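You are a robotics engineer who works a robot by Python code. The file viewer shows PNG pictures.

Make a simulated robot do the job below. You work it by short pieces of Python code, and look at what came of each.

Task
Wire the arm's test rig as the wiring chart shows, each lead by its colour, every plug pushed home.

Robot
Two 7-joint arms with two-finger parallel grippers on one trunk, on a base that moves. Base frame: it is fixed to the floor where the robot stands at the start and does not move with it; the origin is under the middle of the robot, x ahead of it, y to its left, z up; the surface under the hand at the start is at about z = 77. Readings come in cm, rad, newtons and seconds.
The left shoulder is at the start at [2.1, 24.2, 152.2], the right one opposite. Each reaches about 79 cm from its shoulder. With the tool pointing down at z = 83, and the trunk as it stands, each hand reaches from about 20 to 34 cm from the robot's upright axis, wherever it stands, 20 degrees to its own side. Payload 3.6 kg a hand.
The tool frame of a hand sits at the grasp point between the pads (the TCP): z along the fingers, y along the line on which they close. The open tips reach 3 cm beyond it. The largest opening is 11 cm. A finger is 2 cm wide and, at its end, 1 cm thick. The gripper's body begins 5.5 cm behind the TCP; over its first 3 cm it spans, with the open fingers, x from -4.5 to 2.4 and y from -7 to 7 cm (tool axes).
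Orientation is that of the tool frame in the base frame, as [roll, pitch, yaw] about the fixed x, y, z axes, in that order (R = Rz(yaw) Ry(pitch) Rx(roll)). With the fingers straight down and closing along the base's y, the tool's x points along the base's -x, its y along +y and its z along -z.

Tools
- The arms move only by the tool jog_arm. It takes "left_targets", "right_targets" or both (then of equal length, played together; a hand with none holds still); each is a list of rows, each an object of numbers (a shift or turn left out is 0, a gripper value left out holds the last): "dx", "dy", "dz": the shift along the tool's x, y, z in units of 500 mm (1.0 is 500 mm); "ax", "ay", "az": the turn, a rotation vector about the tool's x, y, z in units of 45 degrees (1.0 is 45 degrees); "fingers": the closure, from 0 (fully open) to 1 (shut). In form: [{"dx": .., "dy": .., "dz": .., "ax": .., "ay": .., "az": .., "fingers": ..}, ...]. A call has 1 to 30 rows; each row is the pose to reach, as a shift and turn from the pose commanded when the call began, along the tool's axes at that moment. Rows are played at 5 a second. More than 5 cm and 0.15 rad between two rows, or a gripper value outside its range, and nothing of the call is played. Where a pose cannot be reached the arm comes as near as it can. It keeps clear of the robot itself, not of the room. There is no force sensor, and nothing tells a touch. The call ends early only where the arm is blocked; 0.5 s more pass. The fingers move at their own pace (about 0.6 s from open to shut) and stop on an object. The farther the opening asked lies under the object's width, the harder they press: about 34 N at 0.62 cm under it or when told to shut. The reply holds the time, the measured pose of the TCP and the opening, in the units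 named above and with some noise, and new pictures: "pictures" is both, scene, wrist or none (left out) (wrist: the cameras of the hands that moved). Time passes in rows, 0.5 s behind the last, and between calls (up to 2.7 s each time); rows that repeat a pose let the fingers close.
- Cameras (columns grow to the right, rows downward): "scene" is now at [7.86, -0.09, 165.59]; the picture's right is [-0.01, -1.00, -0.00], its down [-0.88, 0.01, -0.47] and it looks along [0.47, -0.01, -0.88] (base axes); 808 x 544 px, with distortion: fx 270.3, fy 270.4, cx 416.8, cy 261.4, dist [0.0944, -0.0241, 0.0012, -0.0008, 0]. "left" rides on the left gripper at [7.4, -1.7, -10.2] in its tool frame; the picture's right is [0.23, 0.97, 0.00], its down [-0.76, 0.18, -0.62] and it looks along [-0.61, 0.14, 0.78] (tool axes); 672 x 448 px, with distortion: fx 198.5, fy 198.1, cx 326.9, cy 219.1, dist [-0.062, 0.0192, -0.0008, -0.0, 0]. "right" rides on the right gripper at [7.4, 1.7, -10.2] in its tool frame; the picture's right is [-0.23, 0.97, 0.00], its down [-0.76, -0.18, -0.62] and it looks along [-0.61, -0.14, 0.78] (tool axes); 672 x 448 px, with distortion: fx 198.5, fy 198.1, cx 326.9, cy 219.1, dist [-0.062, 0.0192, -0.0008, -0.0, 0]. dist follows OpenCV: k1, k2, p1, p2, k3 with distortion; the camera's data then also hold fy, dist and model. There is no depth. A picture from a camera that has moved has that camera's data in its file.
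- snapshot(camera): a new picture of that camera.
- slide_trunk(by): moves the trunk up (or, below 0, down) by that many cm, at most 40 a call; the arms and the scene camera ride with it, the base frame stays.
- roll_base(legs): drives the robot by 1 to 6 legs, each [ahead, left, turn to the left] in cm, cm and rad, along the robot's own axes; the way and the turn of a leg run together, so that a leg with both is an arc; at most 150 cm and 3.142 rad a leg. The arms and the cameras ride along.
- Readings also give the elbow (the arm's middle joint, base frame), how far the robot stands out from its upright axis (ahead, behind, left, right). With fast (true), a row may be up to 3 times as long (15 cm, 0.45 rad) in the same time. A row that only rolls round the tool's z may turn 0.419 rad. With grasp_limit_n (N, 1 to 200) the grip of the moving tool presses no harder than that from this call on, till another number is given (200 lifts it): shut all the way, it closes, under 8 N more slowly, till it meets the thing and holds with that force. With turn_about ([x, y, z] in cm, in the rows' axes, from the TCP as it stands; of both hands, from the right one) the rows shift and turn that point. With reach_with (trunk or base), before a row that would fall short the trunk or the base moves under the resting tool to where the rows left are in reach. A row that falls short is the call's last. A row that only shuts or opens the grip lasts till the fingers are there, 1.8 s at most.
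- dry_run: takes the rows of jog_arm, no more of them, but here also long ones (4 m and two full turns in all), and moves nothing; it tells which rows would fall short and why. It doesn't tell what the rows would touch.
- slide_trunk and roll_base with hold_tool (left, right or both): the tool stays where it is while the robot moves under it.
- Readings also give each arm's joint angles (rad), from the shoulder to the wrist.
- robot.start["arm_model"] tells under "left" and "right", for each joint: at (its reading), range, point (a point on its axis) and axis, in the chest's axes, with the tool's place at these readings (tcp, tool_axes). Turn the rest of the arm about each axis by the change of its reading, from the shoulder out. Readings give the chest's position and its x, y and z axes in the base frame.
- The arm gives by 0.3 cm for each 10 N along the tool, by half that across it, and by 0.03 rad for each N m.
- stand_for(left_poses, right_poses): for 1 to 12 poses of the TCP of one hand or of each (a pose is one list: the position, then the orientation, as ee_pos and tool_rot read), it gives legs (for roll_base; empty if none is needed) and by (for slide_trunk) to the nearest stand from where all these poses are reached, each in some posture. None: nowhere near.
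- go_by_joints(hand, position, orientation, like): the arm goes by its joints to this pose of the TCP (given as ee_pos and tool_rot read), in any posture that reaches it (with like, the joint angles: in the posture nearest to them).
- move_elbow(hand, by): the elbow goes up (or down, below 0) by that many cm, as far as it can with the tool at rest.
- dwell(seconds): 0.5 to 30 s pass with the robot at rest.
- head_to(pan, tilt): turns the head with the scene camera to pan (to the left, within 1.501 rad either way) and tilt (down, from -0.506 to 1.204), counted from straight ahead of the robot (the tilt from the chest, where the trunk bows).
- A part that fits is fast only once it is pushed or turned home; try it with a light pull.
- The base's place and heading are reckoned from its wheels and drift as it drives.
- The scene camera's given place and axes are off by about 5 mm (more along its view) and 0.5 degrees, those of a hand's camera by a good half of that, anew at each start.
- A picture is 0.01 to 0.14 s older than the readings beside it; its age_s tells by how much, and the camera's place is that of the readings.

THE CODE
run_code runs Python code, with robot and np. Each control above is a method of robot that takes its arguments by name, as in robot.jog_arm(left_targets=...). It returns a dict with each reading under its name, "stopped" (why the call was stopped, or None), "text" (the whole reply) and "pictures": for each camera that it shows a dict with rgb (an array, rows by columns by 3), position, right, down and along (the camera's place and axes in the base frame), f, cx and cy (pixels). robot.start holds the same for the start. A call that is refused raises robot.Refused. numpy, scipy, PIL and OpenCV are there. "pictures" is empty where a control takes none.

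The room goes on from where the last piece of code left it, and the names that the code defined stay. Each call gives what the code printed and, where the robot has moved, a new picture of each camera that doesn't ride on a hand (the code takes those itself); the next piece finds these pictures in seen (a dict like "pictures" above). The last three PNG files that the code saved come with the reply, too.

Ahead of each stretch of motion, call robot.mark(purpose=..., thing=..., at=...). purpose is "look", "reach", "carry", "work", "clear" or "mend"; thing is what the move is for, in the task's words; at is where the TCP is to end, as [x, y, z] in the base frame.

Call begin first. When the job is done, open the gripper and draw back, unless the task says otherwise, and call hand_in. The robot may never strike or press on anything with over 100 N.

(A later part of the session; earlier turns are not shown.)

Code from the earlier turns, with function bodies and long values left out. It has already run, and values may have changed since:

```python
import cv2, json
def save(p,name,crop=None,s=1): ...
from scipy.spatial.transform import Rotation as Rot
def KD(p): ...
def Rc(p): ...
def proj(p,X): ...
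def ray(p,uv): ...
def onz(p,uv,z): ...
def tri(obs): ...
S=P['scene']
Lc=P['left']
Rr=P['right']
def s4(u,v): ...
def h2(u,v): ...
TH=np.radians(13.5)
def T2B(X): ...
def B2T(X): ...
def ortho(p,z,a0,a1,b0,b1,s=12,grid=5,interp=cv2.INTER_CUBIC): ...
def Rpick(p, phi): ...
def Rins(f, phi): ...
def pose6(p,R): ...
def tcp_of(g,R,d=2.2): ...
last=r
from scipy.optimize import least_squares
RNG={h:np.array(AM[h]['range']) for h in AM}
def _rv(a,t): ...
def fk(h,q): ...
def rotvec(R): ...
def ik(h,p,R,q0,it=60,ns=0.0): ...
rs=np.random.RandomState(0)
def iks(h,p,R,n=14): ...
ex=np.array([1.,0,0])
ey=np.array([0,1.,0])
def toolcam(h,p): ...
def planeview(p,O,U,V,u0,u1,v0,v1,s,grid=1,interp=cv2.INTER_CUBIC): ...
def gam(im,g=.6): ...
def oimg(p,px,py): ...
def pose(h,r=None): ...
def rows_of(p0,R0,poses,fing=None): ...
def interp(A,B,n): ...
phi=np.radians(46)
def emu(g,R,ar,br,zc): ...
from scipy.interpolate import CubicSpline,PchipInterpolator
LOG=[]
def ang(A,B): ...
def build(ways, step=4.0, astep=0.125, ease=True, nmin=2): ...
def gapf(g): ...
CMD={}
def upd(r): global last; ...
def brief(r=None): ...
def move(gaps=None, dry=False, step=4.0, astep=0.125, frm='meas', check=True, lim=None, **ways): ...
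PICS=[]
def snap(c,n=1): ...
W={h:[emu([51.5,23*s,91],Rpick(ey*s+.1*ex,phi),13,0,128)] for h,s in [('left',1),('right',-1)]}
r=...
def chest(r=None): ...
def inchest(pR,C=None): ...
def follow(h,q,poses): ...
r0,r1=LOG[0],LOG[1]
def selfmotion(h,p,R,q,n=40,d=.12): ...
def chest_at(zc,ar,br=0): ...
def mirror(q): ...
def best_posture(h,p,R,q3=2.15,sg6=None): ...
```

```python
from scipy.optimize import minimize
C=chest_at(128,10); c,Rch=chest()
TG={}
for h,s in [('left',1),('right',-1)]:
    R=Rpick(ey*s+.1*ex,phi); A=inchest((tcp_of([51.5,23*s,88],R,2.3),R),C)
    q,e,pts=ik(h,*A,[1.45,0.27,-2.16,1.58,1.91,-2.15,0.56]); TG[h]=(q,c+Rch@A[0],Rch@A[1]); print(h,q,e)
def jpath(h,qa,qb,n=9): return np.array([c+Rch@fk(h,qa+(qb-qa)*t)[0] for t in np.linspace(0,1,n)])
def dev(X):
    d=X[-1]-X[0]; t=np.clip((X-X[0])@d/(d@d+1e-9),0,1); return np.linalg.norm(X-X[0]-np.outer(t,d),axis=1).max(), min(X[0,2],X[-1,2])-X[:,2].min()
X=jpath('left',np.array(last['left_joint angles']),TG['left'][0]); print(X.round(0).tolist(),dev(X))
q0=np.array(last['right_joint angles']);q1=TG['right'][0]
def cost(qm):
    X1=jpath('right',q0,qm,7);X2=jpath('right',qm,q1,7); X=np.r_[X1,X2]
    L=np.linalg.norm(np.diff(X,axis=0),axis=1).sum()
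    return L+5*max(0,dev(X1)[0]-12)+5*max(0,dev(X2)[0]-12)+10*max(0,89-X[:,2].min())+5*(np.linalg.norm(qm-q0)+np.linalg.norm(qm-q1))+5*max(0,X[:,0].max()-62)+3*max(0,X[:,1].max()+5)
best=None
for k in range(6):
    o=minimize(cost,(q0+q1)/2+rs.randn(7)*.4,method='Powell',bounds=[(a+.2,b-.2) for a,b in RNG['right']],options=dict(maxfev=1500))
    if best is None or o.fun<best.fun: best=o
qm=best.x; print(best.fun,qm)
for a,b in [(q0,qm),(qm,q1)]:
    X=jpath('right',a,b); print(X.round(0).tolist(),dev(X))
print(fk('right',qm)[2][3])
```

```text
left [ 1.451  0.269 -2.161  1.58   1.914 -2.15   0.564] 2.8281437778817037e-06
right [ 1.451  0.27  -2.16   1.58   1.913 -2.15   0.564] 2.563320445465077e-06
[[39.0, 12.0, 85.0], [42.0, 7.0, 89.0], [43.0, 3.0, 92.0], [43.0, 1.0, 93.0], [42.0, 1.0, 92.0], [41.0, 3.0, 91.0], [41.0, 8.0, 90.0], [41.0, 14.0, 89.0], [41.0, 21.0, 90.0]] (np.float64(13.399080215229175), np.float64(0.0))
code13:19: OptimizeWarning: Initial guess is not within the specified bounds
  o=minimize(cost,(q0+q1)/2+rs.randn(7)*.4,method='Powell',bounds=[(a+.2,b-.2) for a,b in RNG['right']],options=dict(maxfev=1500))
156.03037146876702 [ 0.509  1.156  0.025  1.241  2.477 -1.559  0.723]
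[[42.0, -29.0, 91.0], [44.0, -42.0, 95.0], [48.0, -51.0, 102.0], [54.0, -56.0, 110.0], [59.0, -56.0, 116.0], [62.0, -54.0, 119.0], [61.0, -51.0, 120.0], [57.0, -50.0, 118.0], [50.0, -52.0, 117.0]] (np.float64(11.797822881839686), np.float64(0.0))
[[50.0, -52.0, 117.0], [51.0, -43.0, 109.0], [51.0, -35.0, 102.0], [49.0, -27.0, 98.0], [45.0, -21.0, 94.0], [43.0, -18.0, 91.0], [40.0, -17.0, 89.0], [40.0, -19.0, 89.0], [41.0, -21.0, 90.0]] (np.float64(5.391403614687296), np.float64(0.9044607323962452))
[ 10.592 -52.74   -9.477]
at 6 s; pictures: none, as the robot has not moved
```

```python
def gbj(h,p,R,q):
    r=robot.go_by_joints(hand=h,position=[float(v) for v in p],orientation=[float(v) for v in Rot.from_matrix(R).as_euler('xyz')],like=[float(v) for v in q]); upd(r); return r
robot.mark(purpose='reach',thing='red lead',at=[54.4,-4.4,79.5])
try:
    gbj('left',TG['left'][1],TG['left'][2],TG['left'][0]); brief()
    c,Rch=chest(); x,R,_,_=fk('right',qm)
    gbj('right',c+Rch@x,Rch@R,qm); brief()
    gbj('right',TG['right'][1],TG['right'][2],TG['right'][0]); brief()
except robot.Refused as e: print('refused',e)
print(last['text'])
l=snap('left');rr=snap('right'); save(l,'a.png',None,2); save(rr,'b.png',None,2)
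```

```text
t 8.9 stopped None [] chest [2.81, 0.05, 127.9] base [0.16, -0.02, -0.002]
  left [45.35 11.03 89.49] gap 8.4 q [ 1.47  0.26 -2.18  1.59  1.91 -2.12  0.56] elbow [ 41.  21. 121.]
  right [ 34.38 -37.85  91.16] gap 8.41 q [ 0.42 -0.2   0.2   1.71  1.28  2.85  0.99] elbow [ 13. -22. 100.]
t 14.9 stopped None [] chest [2.73, 0.13, 127.92] base [0.16, -0.02, -0.002]
  left [45.35 11.02 89.5 ] gap 8.4 q [ 1.46  0.26 -2.18  1.58  1.91 -2.12  0.56] elbow [ 41.  21. 121.]
  right [ 37.   -62.35 116.57] gap 8.41 q [ 0.5   1.16  0.02  1.25  2.48 -1.54  0.72] elbow [ -0. -54. 118.]
t 18.4 stopped None [] chest [2.71, 0.15, 127.97] base [0.16, -0.02, -0.002]
  left [45.35 11.04 89.49] gap 8.4 q [ 1.46  0.26 -2.18  1.58  1.91 -2.12  0.56] elbow [ 41.  21. 121.]
  right [ 35.39 -30.41  89.56] gap 8.41 q [ 1.46  0.26 -2.18  1.58  1.92 -2.13  0.56] elbow [ 27. -37. 121.]
time: 18.4
left_ee_pos: [41.52, 21.32, 89.49]
left_tool_rot: [3.139, -0.801, 1.471]
left_finger_gap: 8.4
left_joint angles: [1.459, 0.264, -2.18, 1.581, 1.908, -2.122, 0.555]
left_elbow: [34.76, 30.06, 120.75]
right_ee_pos: [41.51, -21.31, 89.56]
right_tool_rot: [3.141, -0.8, -1.474]
right_finger_gap: 8.41
right_joint angles: [1.463, 0.262, -2.178, 1.585, 1.915, -2.126, 0.562]
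right_elbow: [34.7, -29.89, 120.63]
trunk travel left (down, up): [-39.3, 37.0]
robot x, y, heading: [0.16, -0.02, -0.002]
stands out: [47.3, 27.6, 37.3, 37.2]
chest position: [2.71, 0.15, 127.97]
chest axes: [[0.9971, 0.0, -0.0767], [0.0, 1.0, 0.0], [0.0767, 0.0, 0.9971]]
head pan, tilt: [-0.012, 1.079]
at 18 s; pictures: scene, a.png, b.png
```

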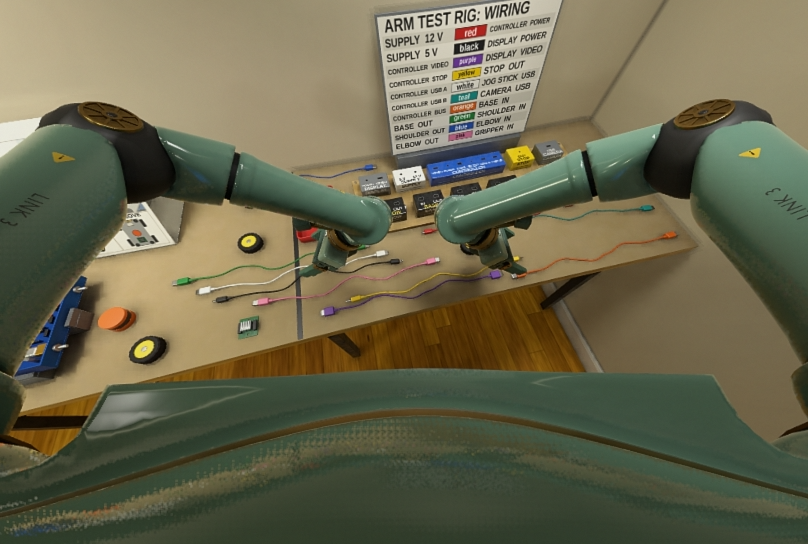

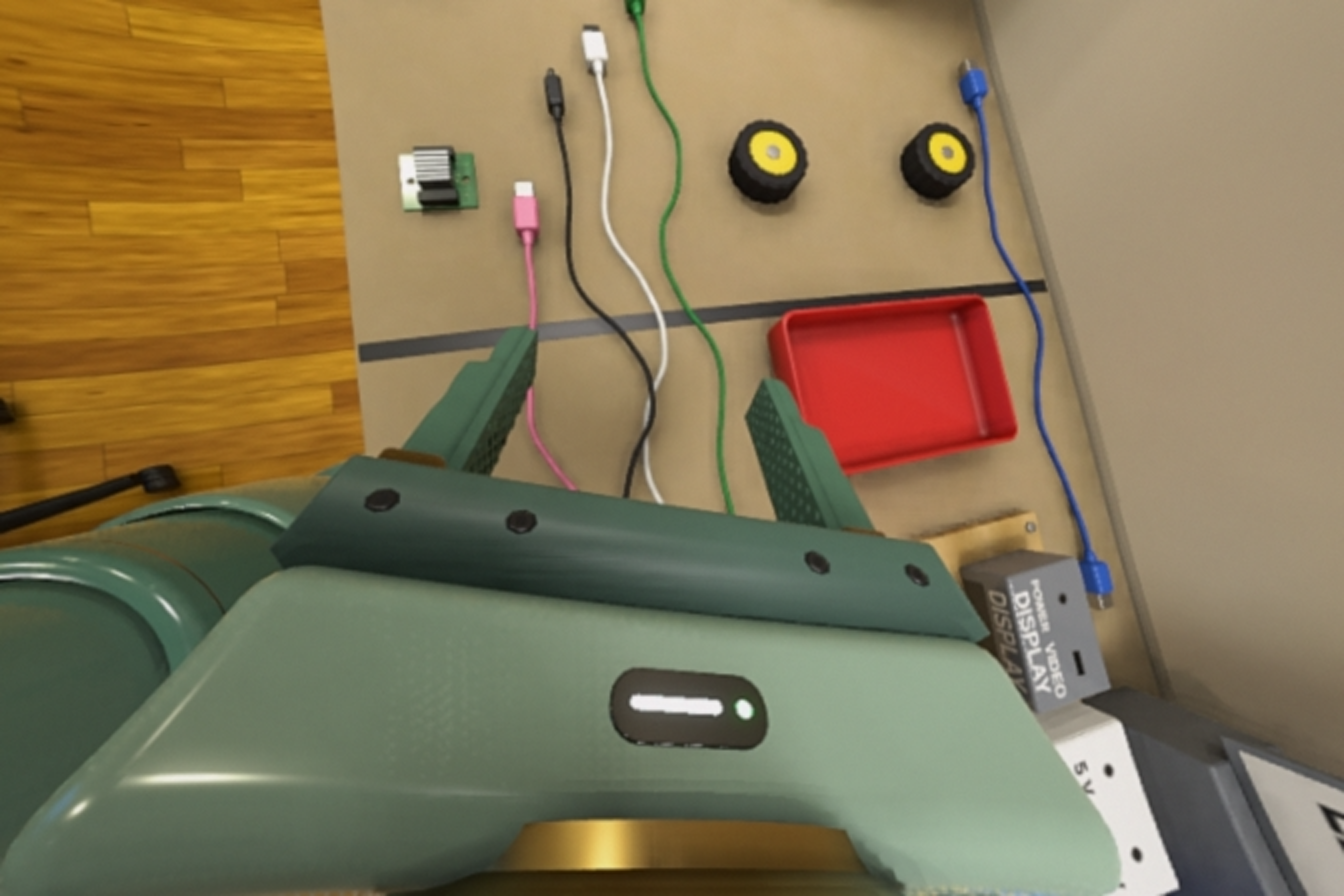

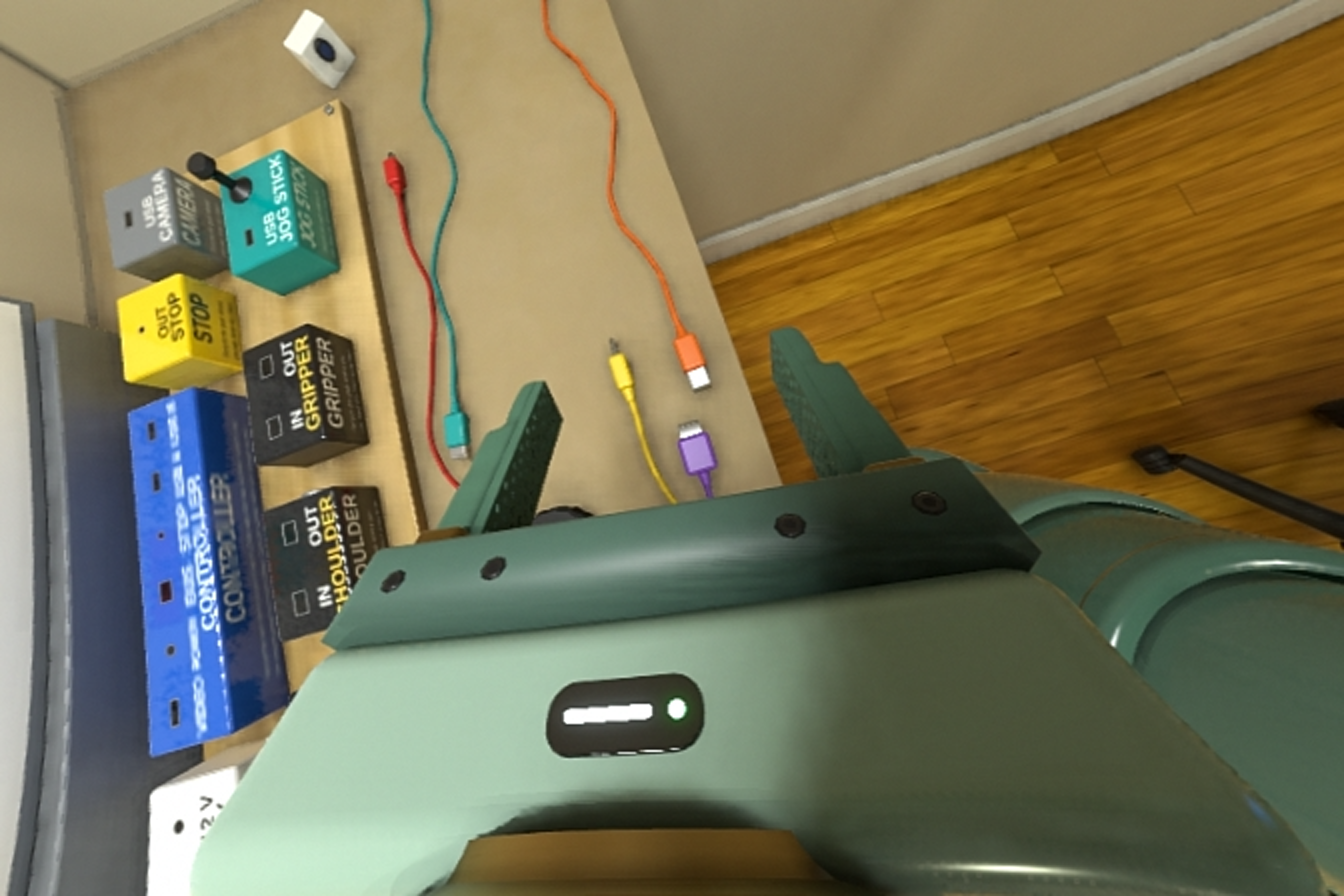

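```python
s=snap('scene',3)
print('leg foot',B2T(onz(s,[(356,356),(545,308)],0)),B2T(onz(S,[s4(560,1075)],0)))
a=planeview(l,[0,8,0],[1,0,0],[0,0,1],-40,50,0,130,7,10); b=planeview(rr,[0,-8,0],[1,0,0],[0,0,1],-40,50,0,130,7,10)
c_=planeview(PICS[0],[0,0,0],[1,0,0],[0,0,1],-40,50,0,130,7,10)
save(np.hstack([a,b]),'a.png')
r3=snap('right',4)
save(gam(ortho(r3,82.1,55,78,-66,-14,32,grid=2),.7),'b.png')
save(gam(s['rgb'][240:400,280:640],.7),'c.png',None,4)
```

```text
leg foot [[ 40.292  20.769   0.   ]
 [ 40.203 -80.586   0.   ]] [[45.699 22.994  0.   ]]
at 18 s; pictures: a.png, b.png, c.png
```

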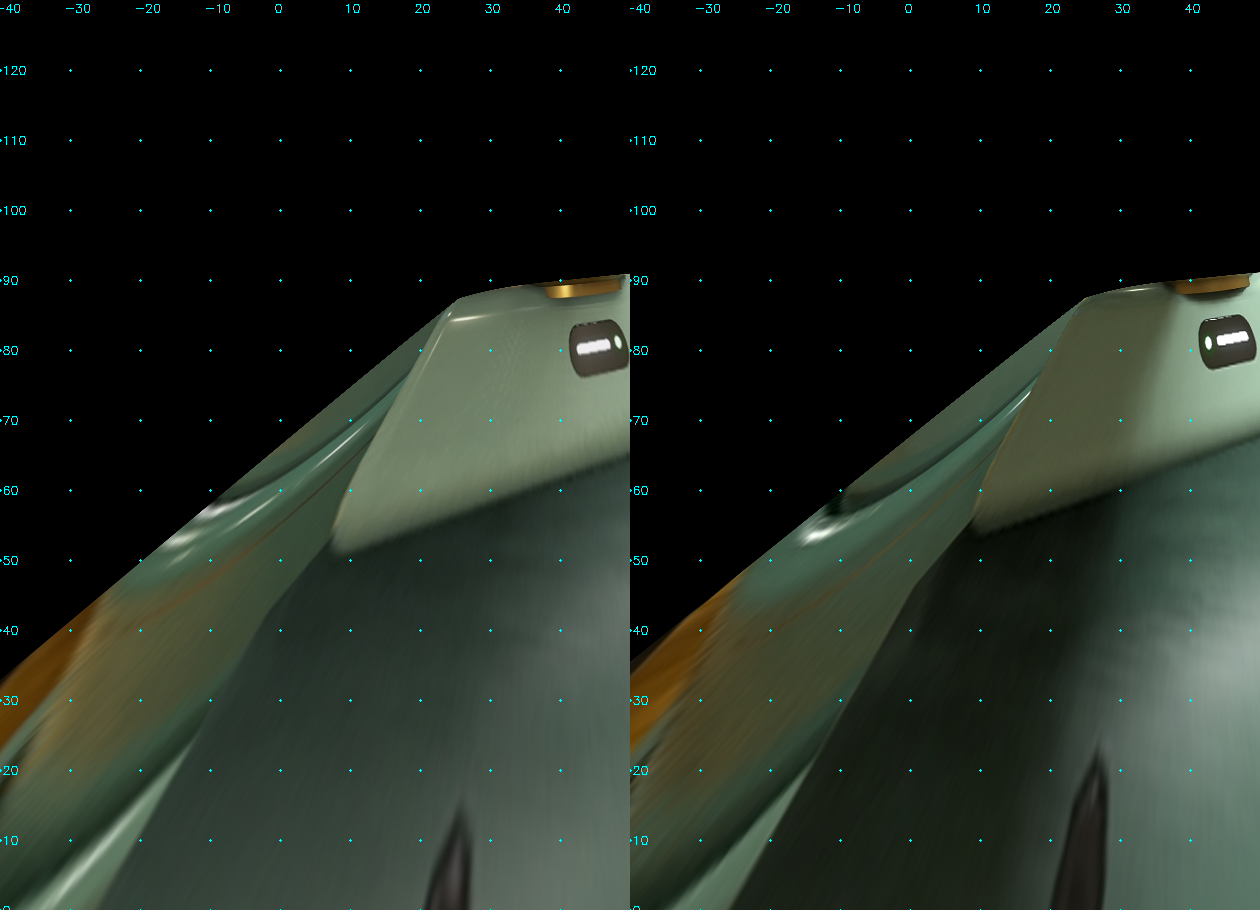

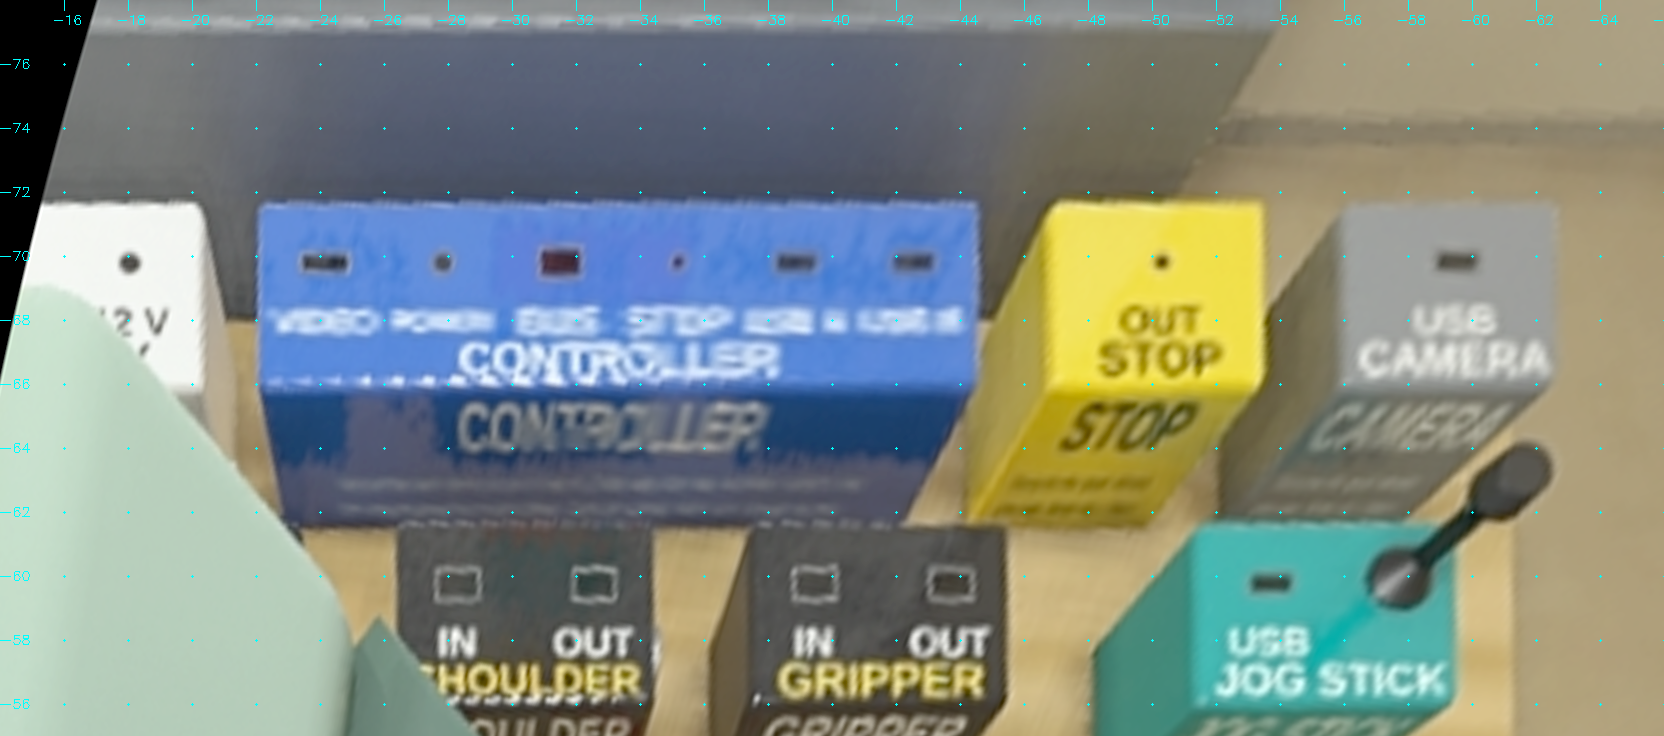

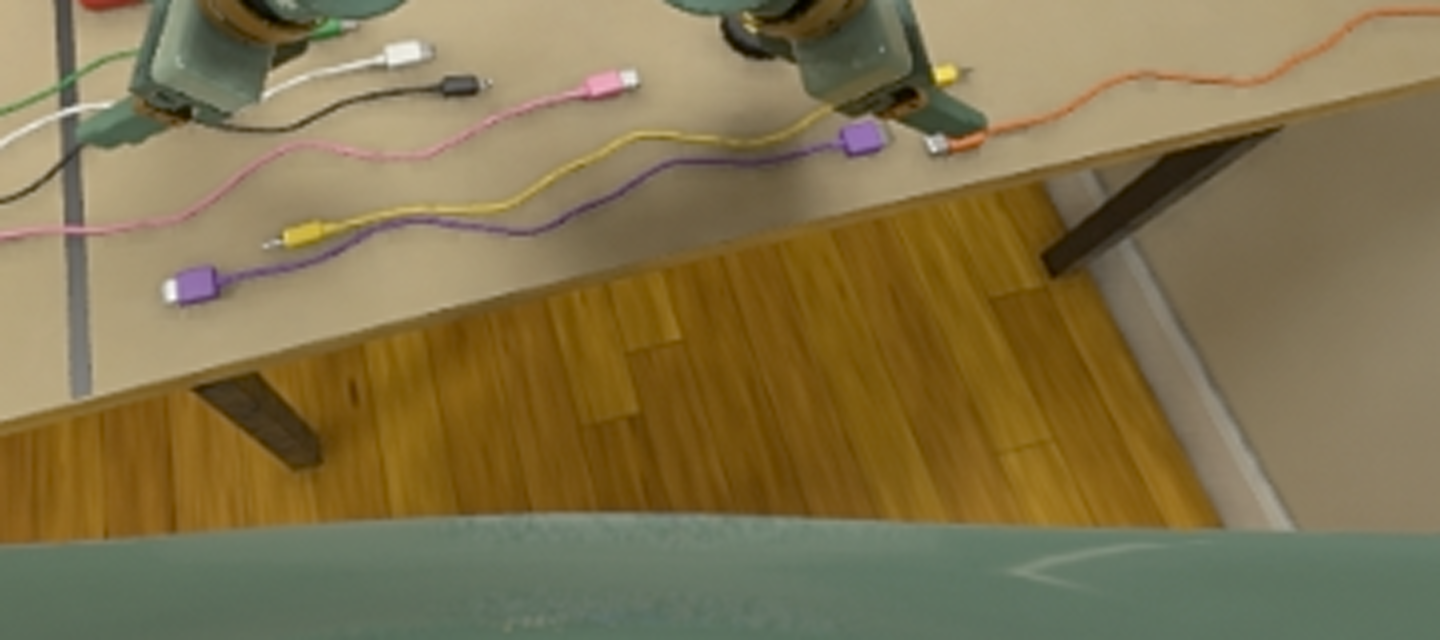

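```python
def leg_to(a,b,dth=0.0):
    x,y,th=last['robot x, y, heading']; tgt=T2B([a,b,0])[:2]; d=tgt-[x,y]; t=TH+dth-th
    D=np.array([[np.cos(th),np.sin(th)],[-np.sin(th),np.cos(th)]])@d
    V=np.eye(2) if abs(t)<1e-4 else np.array([[np.sin(t),-(1-np.cos(t))],[1-np.cos(t),np.sin(t)]])/t
    v=np.linalg.solve(V,D); return [float(v[0]),float(v[1]),float(t)]
def roll(a,b,dth=0.0,**k):
    r=robot.roll_base(legs=[leg_to(a,b,dth)],**k); upd(r); brief(); return r
print(s['position'])
r=roll(10.5,-38)
l=snap('left',4);rr=snap('right',4); save(l,'a.png',None,2); save(rr,'b.png',None,2)
```

```text
[ 11.21  -0.08 141.39]
t 21.0 stopped None [] chest [21.48, -33.63, 128.01] base [18.75, -34.01, 0.233]
  left [ 51.9  -16.34  89.55] gap 8.4 q [ 1.46  0.26 -2.18  1.58  1.91 -2.12  0.56] elbow [ 45.  -8. 120.]
  right [ 51.68 -59.13  89.57] gap 8.41 q [ 1.46  0.26 -2.18  1.58  1.92 -2.13  0.56] elbow [ 45. -68. 121.]
at 21 s; pictures: scene, a.png, b.png
```

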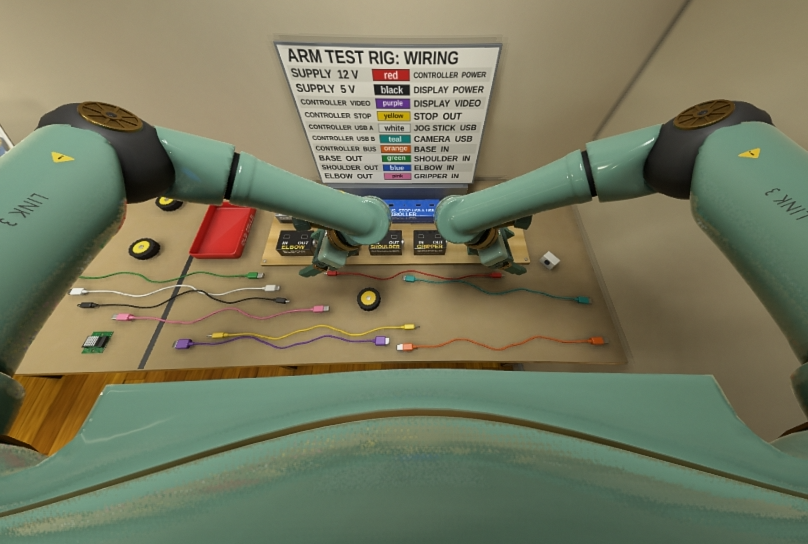

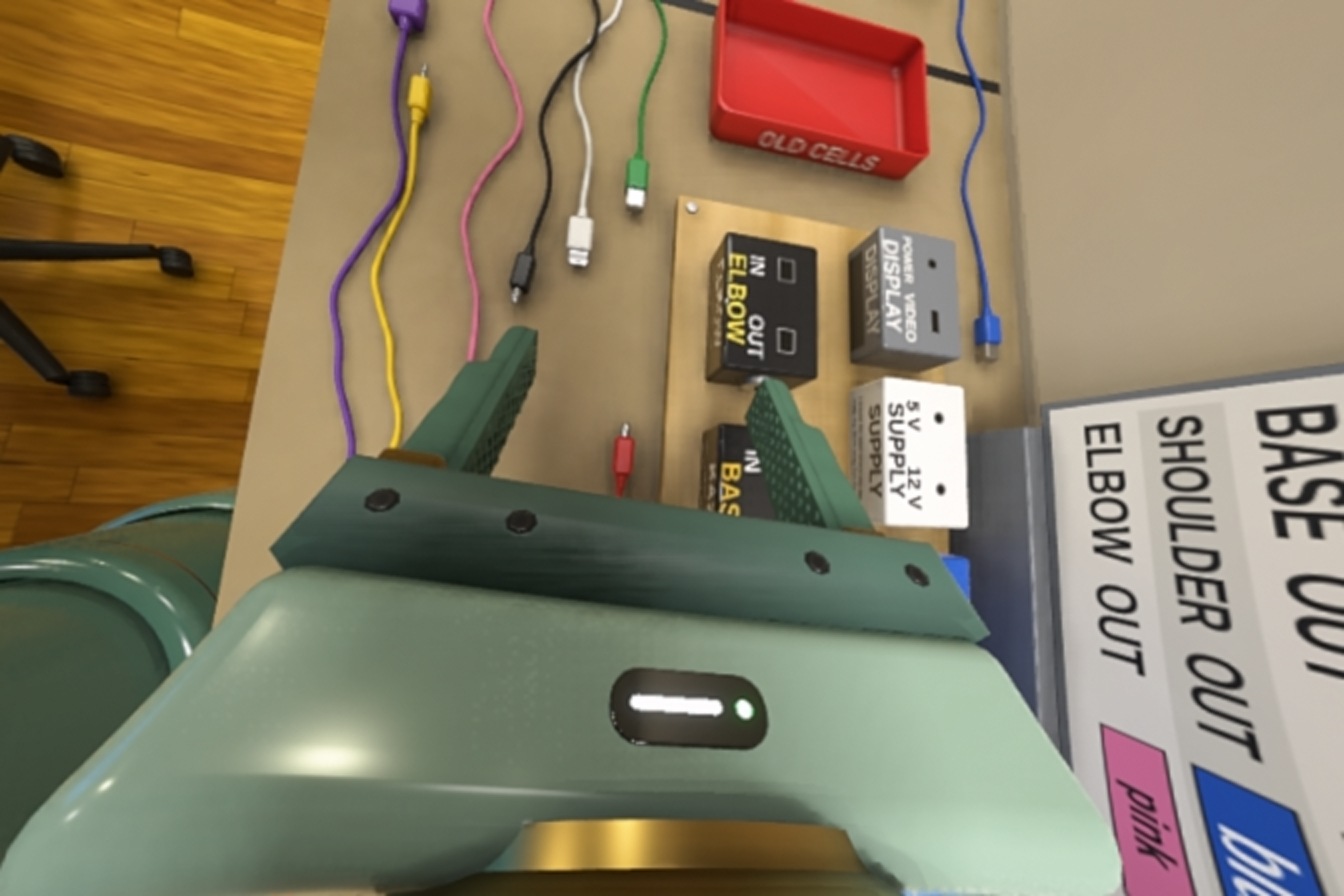

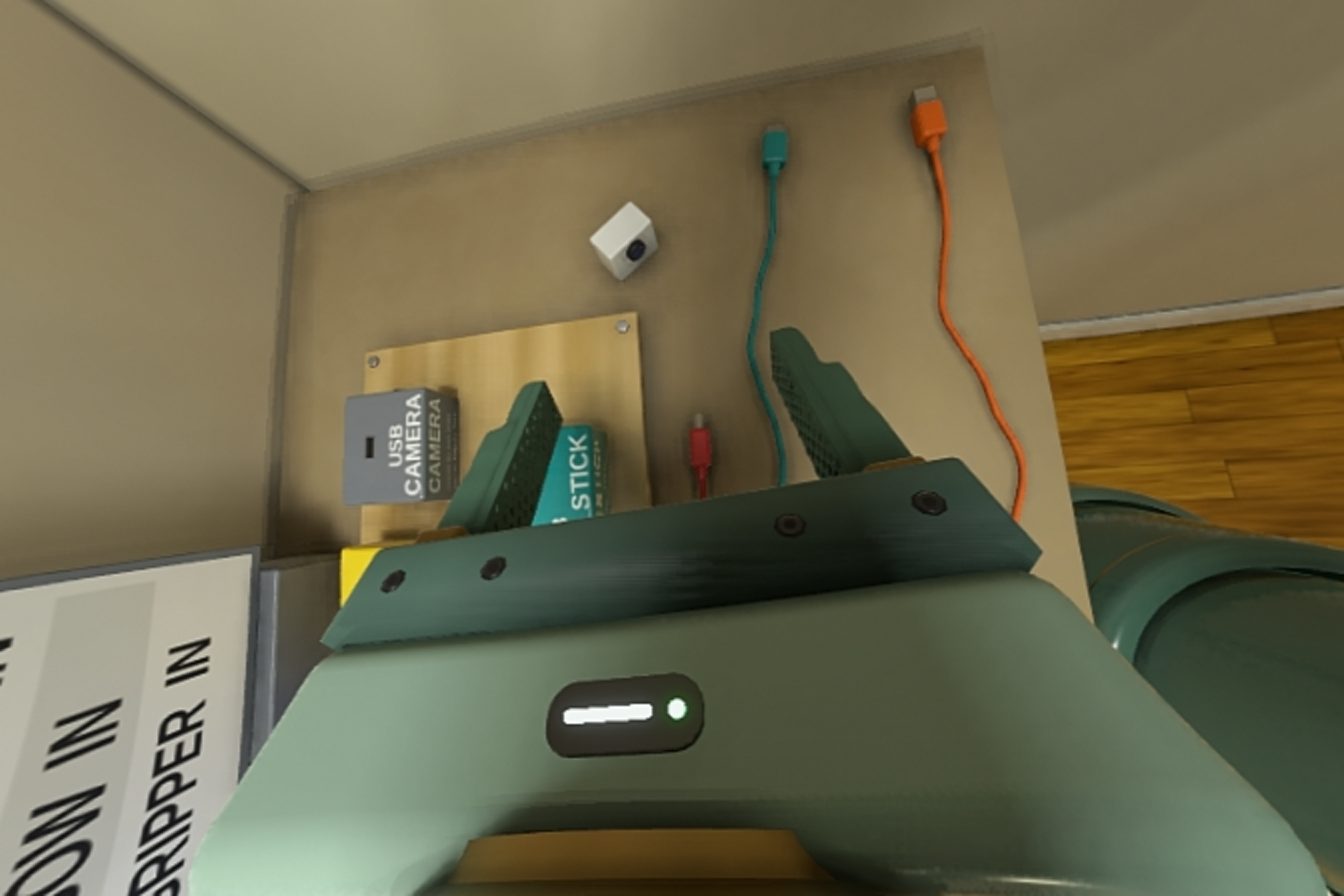

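```python
for p,c_ in [(Lc,'left'),(Rr,'right')]:
    p['cam']=c_; p['rd']={k:v for k,v in robot.start.items() if k!='pictures'}; p['id']=len(PICS); PICS.append(p)
for p in PICS: print(p['id'],p['cam'],p['position'],p['rd']['time'])
EXT={}
for h in ['left','right']:
    ts=[];Rs=[]
    for p in PICS:
        if p['cam']==h:
            x,R=pose(h,p['rd']); ts.append(R.T@(p['position']-x)); Rs.append(R.T@Rc(p).T)
    print(np.array(ts)); m=Rot.from_matrix(Rs).mean(); print((m.inv()*Rot.from_matrix(Rs)).as_rotvec()*1000)
    EXT[h]=(np.mean(ts,0),m.as_matrix())
def crop(p,c,w,hh=None,s=10,g=.7,marks=None,lines=None,tick=5):
    hh=hh or w; x0=int(round(c[0]))-w//2; y0=int(round(c[1]))-hh//2
    M=np.array([[1/s,0,x0+.5/s-.5],[0,1/s,y0+.5/s-.5]])
    im=gam(cv2.warpAffine(p['rgb'],M,(w*s,hh*s),flags=cv2.INTER_CUBIC|cv2.WARP_INVERSE_MAP),g).copy()
    f=lambda uv:((np.array(uv)-[x0,y0]+.5)*s-.5)
    for L,col in (lines or []):
        cv2.polylines(im,[(f(L)*16).round().astype(np.int32)],False,col,1,cv2.LINE_AA,4)
    for uv,col in (marks or []):
        cv2.circle(im,tuple((f(uv)*16).round().astype(int).tolist()),2*16,col,-1,cv2.LINE_AA,4)
    if tick:
        for x in range(x0,x0+w):
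            if x%tick==0:
                X=int(f((x,0))[0]); cv2.line(im,(X,0),(X,6),(0,255,255),1)
                if x%(2*tick)==0: cv2.putText(im,str(x),(X-12,18),0,.4,(0,255,255),1)
        for y in range(y0,y0+hh):
            if y%tick==0:
                Y=int(f((0,y))[1]); cv2.line(im,(0,Y),(6,Y),(0,255,255),1)
                if y%(2*tick)==0: cv2.putText(im,str(y),(8,Y+4),0,.4,(0,255,255),1)
    return im
def tcam(p,h,ext=None):
    t,R=(ext or EXT)[h]; c=dict(p); c['position']=t; c['right'],c['down'],c['along']=R.T; return c
def padline(y): return np.array([[1,y,-4],[1,y,0],[1,y,3],[-1,y,3],[-1,y,0],[-1,y,-2]])
rowsim=[]
for ids in [(8,9),(2,3)]:
    ims=[]
    for i in ids:
        p=PICS[i];h=p['cam'];c=tcam(p,h);g=p['rd'][h+'_finger_gap']/2
        for y in (-g,g):
            ims.append(crop(p,proj(c,[0,y,1.2])[0],44,56,10,.6,lines=[(proj(c,padline(y)),(255,0,0))]))
    rowsim.append(np.hstack(ims))
save(np.vstack(rowsim),'a.png')
```

```text
0 left [33.83 10.79 96.76] 5.8
1 right [ 36.29 -28.04 102.25] 5.8
2 left [ 39.42  19.24 101.73] 18.4
3 right [ 39.6  -19.22 101.9 ] 18.4
4 scene [ 11.21  -0.08 141.39] 18.4
5 right [ 39.6  -19.22 101.9 ] 18.4
6 left [ 52.69  -6.37 101.79] 21.0
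7 right [ 61.69 -43.92 101.97] 21.0
8 left [ 32.76   6.81 120.02] 0.0
9 right [ 36.52 -30.39 124.08] 0.0
[[  7.388  -1.805 -10.139]
 [  7.203  -1.856 -10.16 ]
 [  7.129  -1.89  -10.232]
 [  7.569  -1.95  -10.056]]
[[ 1.428 -0.81   1.041]
 [-0.361  0.16   0.75 ]
 [ 0.682 -0.764 -1.502]
 [-1.748  1.414 -0.29 ]]
[[  7.286   1.86  -10.077]
 [  7.274   1.705 -10.221]
 [  7.274   1.705 -10.221]
 [  7.369   1.754 -10.212]
 [  7.249   1.819 -10.13 ]]
[[ 0.736 -0.213  0.523]
 [-0.319 -0.358 -0.064]
 [-0.319 -0.358 -0.064]
 [-0.351  0.319 -0.72 ]
 [ 0.252  0.61   0.325]]
at 21 s; pictures: a.png
```

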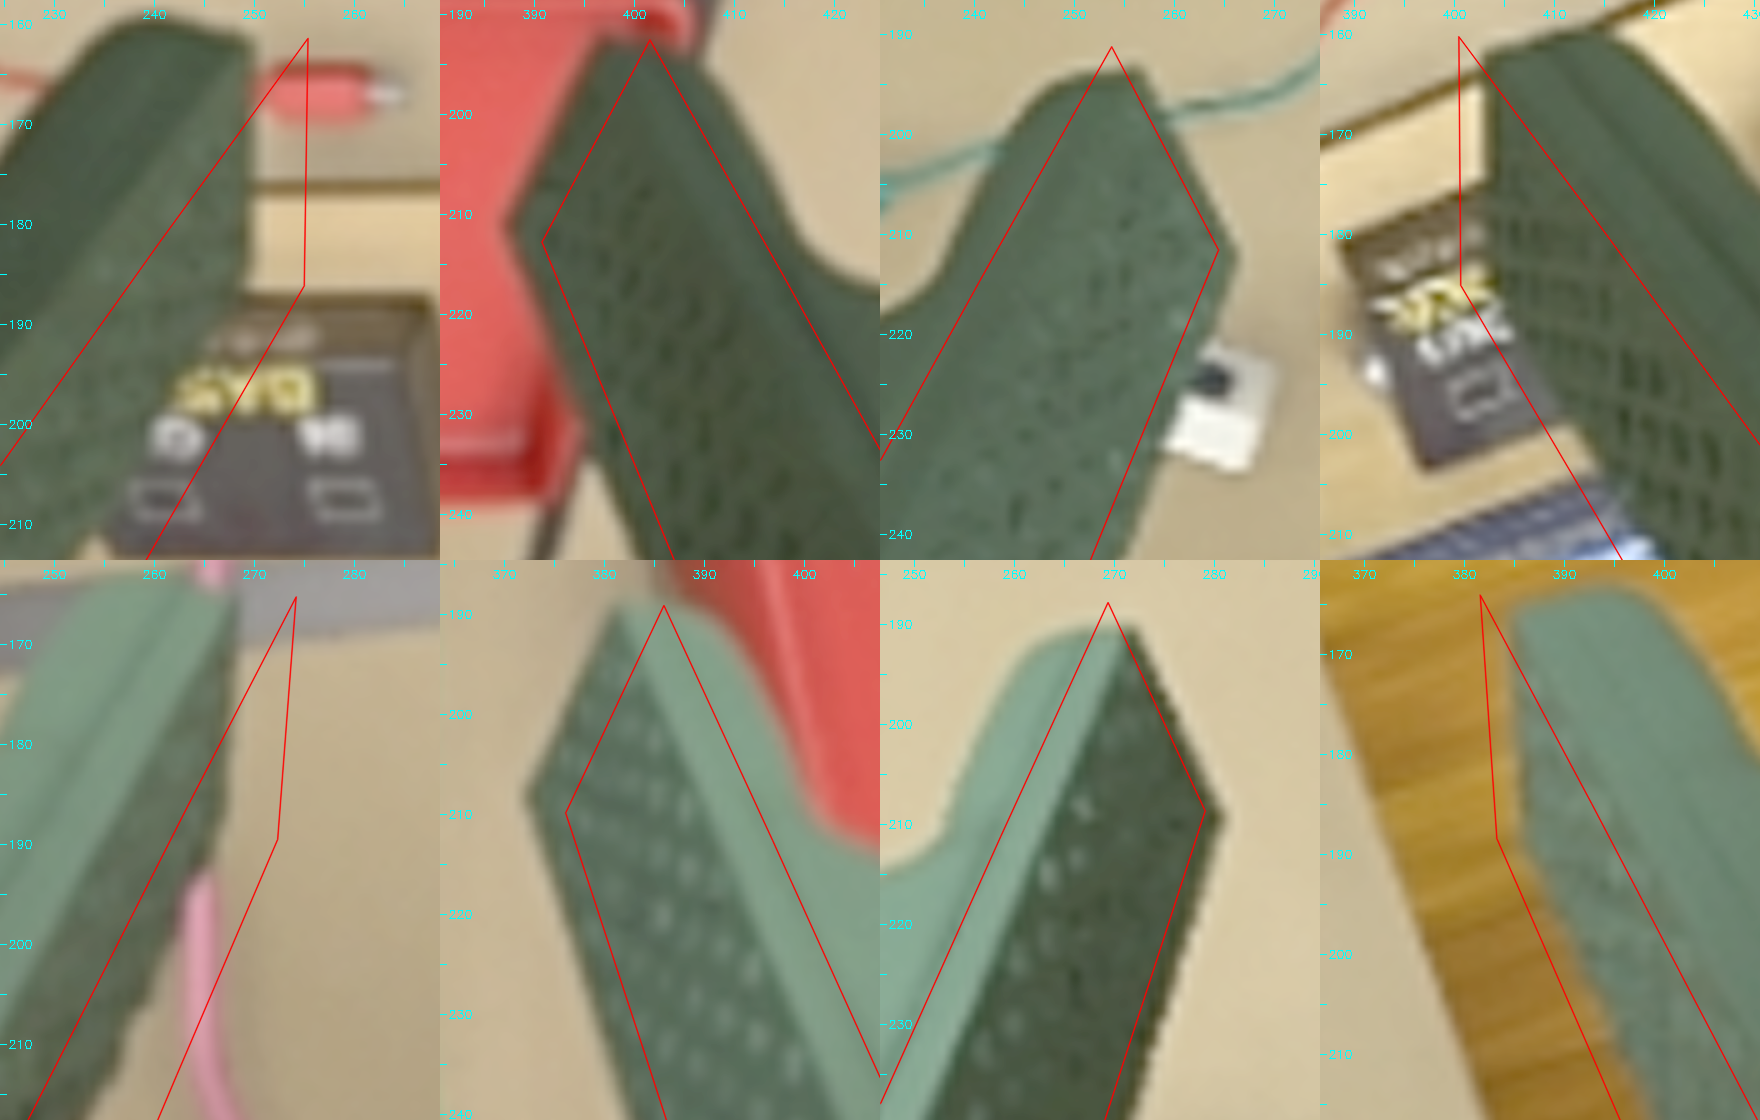

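```python
FING={'left':[(11.01,[(250.0,161.9),(249.5,185.8),(396.5,192.0),(386.6,211.2)]),(8.4,[(268.6,165.0),(267.0,189.0),(381.2,188.8),(372.0,208.2)])],
'right':[(11.02,[(256.6,193.0),(266.5,212.0),(403.1,161.8),(403.4,186.0)]),(8.41,[(272.0,190.0),(281.1,209.4),(384.6,165.1),(385.9,189.6)])]}
EXT0={h:(np.array([7.4,-1.7*s_,-10.2]),EXT[h][1]) for h,s_ in [('left',1),('right',-1)]}
def ext_of(h,v): return (EXT0[h][0]+v[:3],EXT0[h][1]@Rot.from_rotvec(v[3:6]).as_matrix())
def fing_res(h,e,tip=3.0,hw=1.0):
    c=tcam(Lc,h,{h:e}); o=[]
    for g,uv in FING[h]:
        o.append((proj(c,[[hw,-g/2,tip],[-hw,-g/2,tip],[hw,g/2,tip],[-hw,g/2,tip]])-uv).ravel())
    return np.concatenate(o)
for h in EXT0:
    o=least_squares(lambda v:np.r_[fing_res(h,ext_of(h,v))/.3,v[:3]/.3,v[3:]/.005],np.zeros(6)); print(h,o.x,fing_res(h,ext_of(h,o.x)).round(1)); EXT[h]=ext_of(h,o.x)
def cam(p,dB=None):
    # picture with calibrated pose in the base frame, from the TCP reading
    h=p['cam']
    if h=='scene': return p
    x,R=pose(h,p['rd']); t,Q=EXT[h]; c=dict(p); c['position']=x+R@t; c['right'],c['down'],c['along']=(R@Q).T; return c
save(np.vstack([gam(ortho(cam(PICS[i]),82.1,55,74,-64,2,24,grid=2),.7) for i in (5,6)]),'a.png')
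save(np.vstack([gam(ortho(cam(PICS[i]),82.1,55,74,-64,2,24,grid=2),.7) for i in (8,9)]),'b.png')
```

```text
left [ 0.036  0.154  0.085 -0.006  0.001  0.006] [-0.3 -0.6  0.4  0.2  0.3 -0.5 -0.2  0.6  0.   0.   0.3  0.3 -0.1 -0.6 -0.4  0.8]
right [ 0.054 -0.092  0.118 -0.004 -0.001  0.002] [-0.3 -0.4  0.3  0.7  0.2 -0.3 -0.2  0.2 -0.1 -0.9  0.4  0.4 -0.2  0.3 -0.1 -0. ]
at 21 s; pictures: a.png, b.png
```

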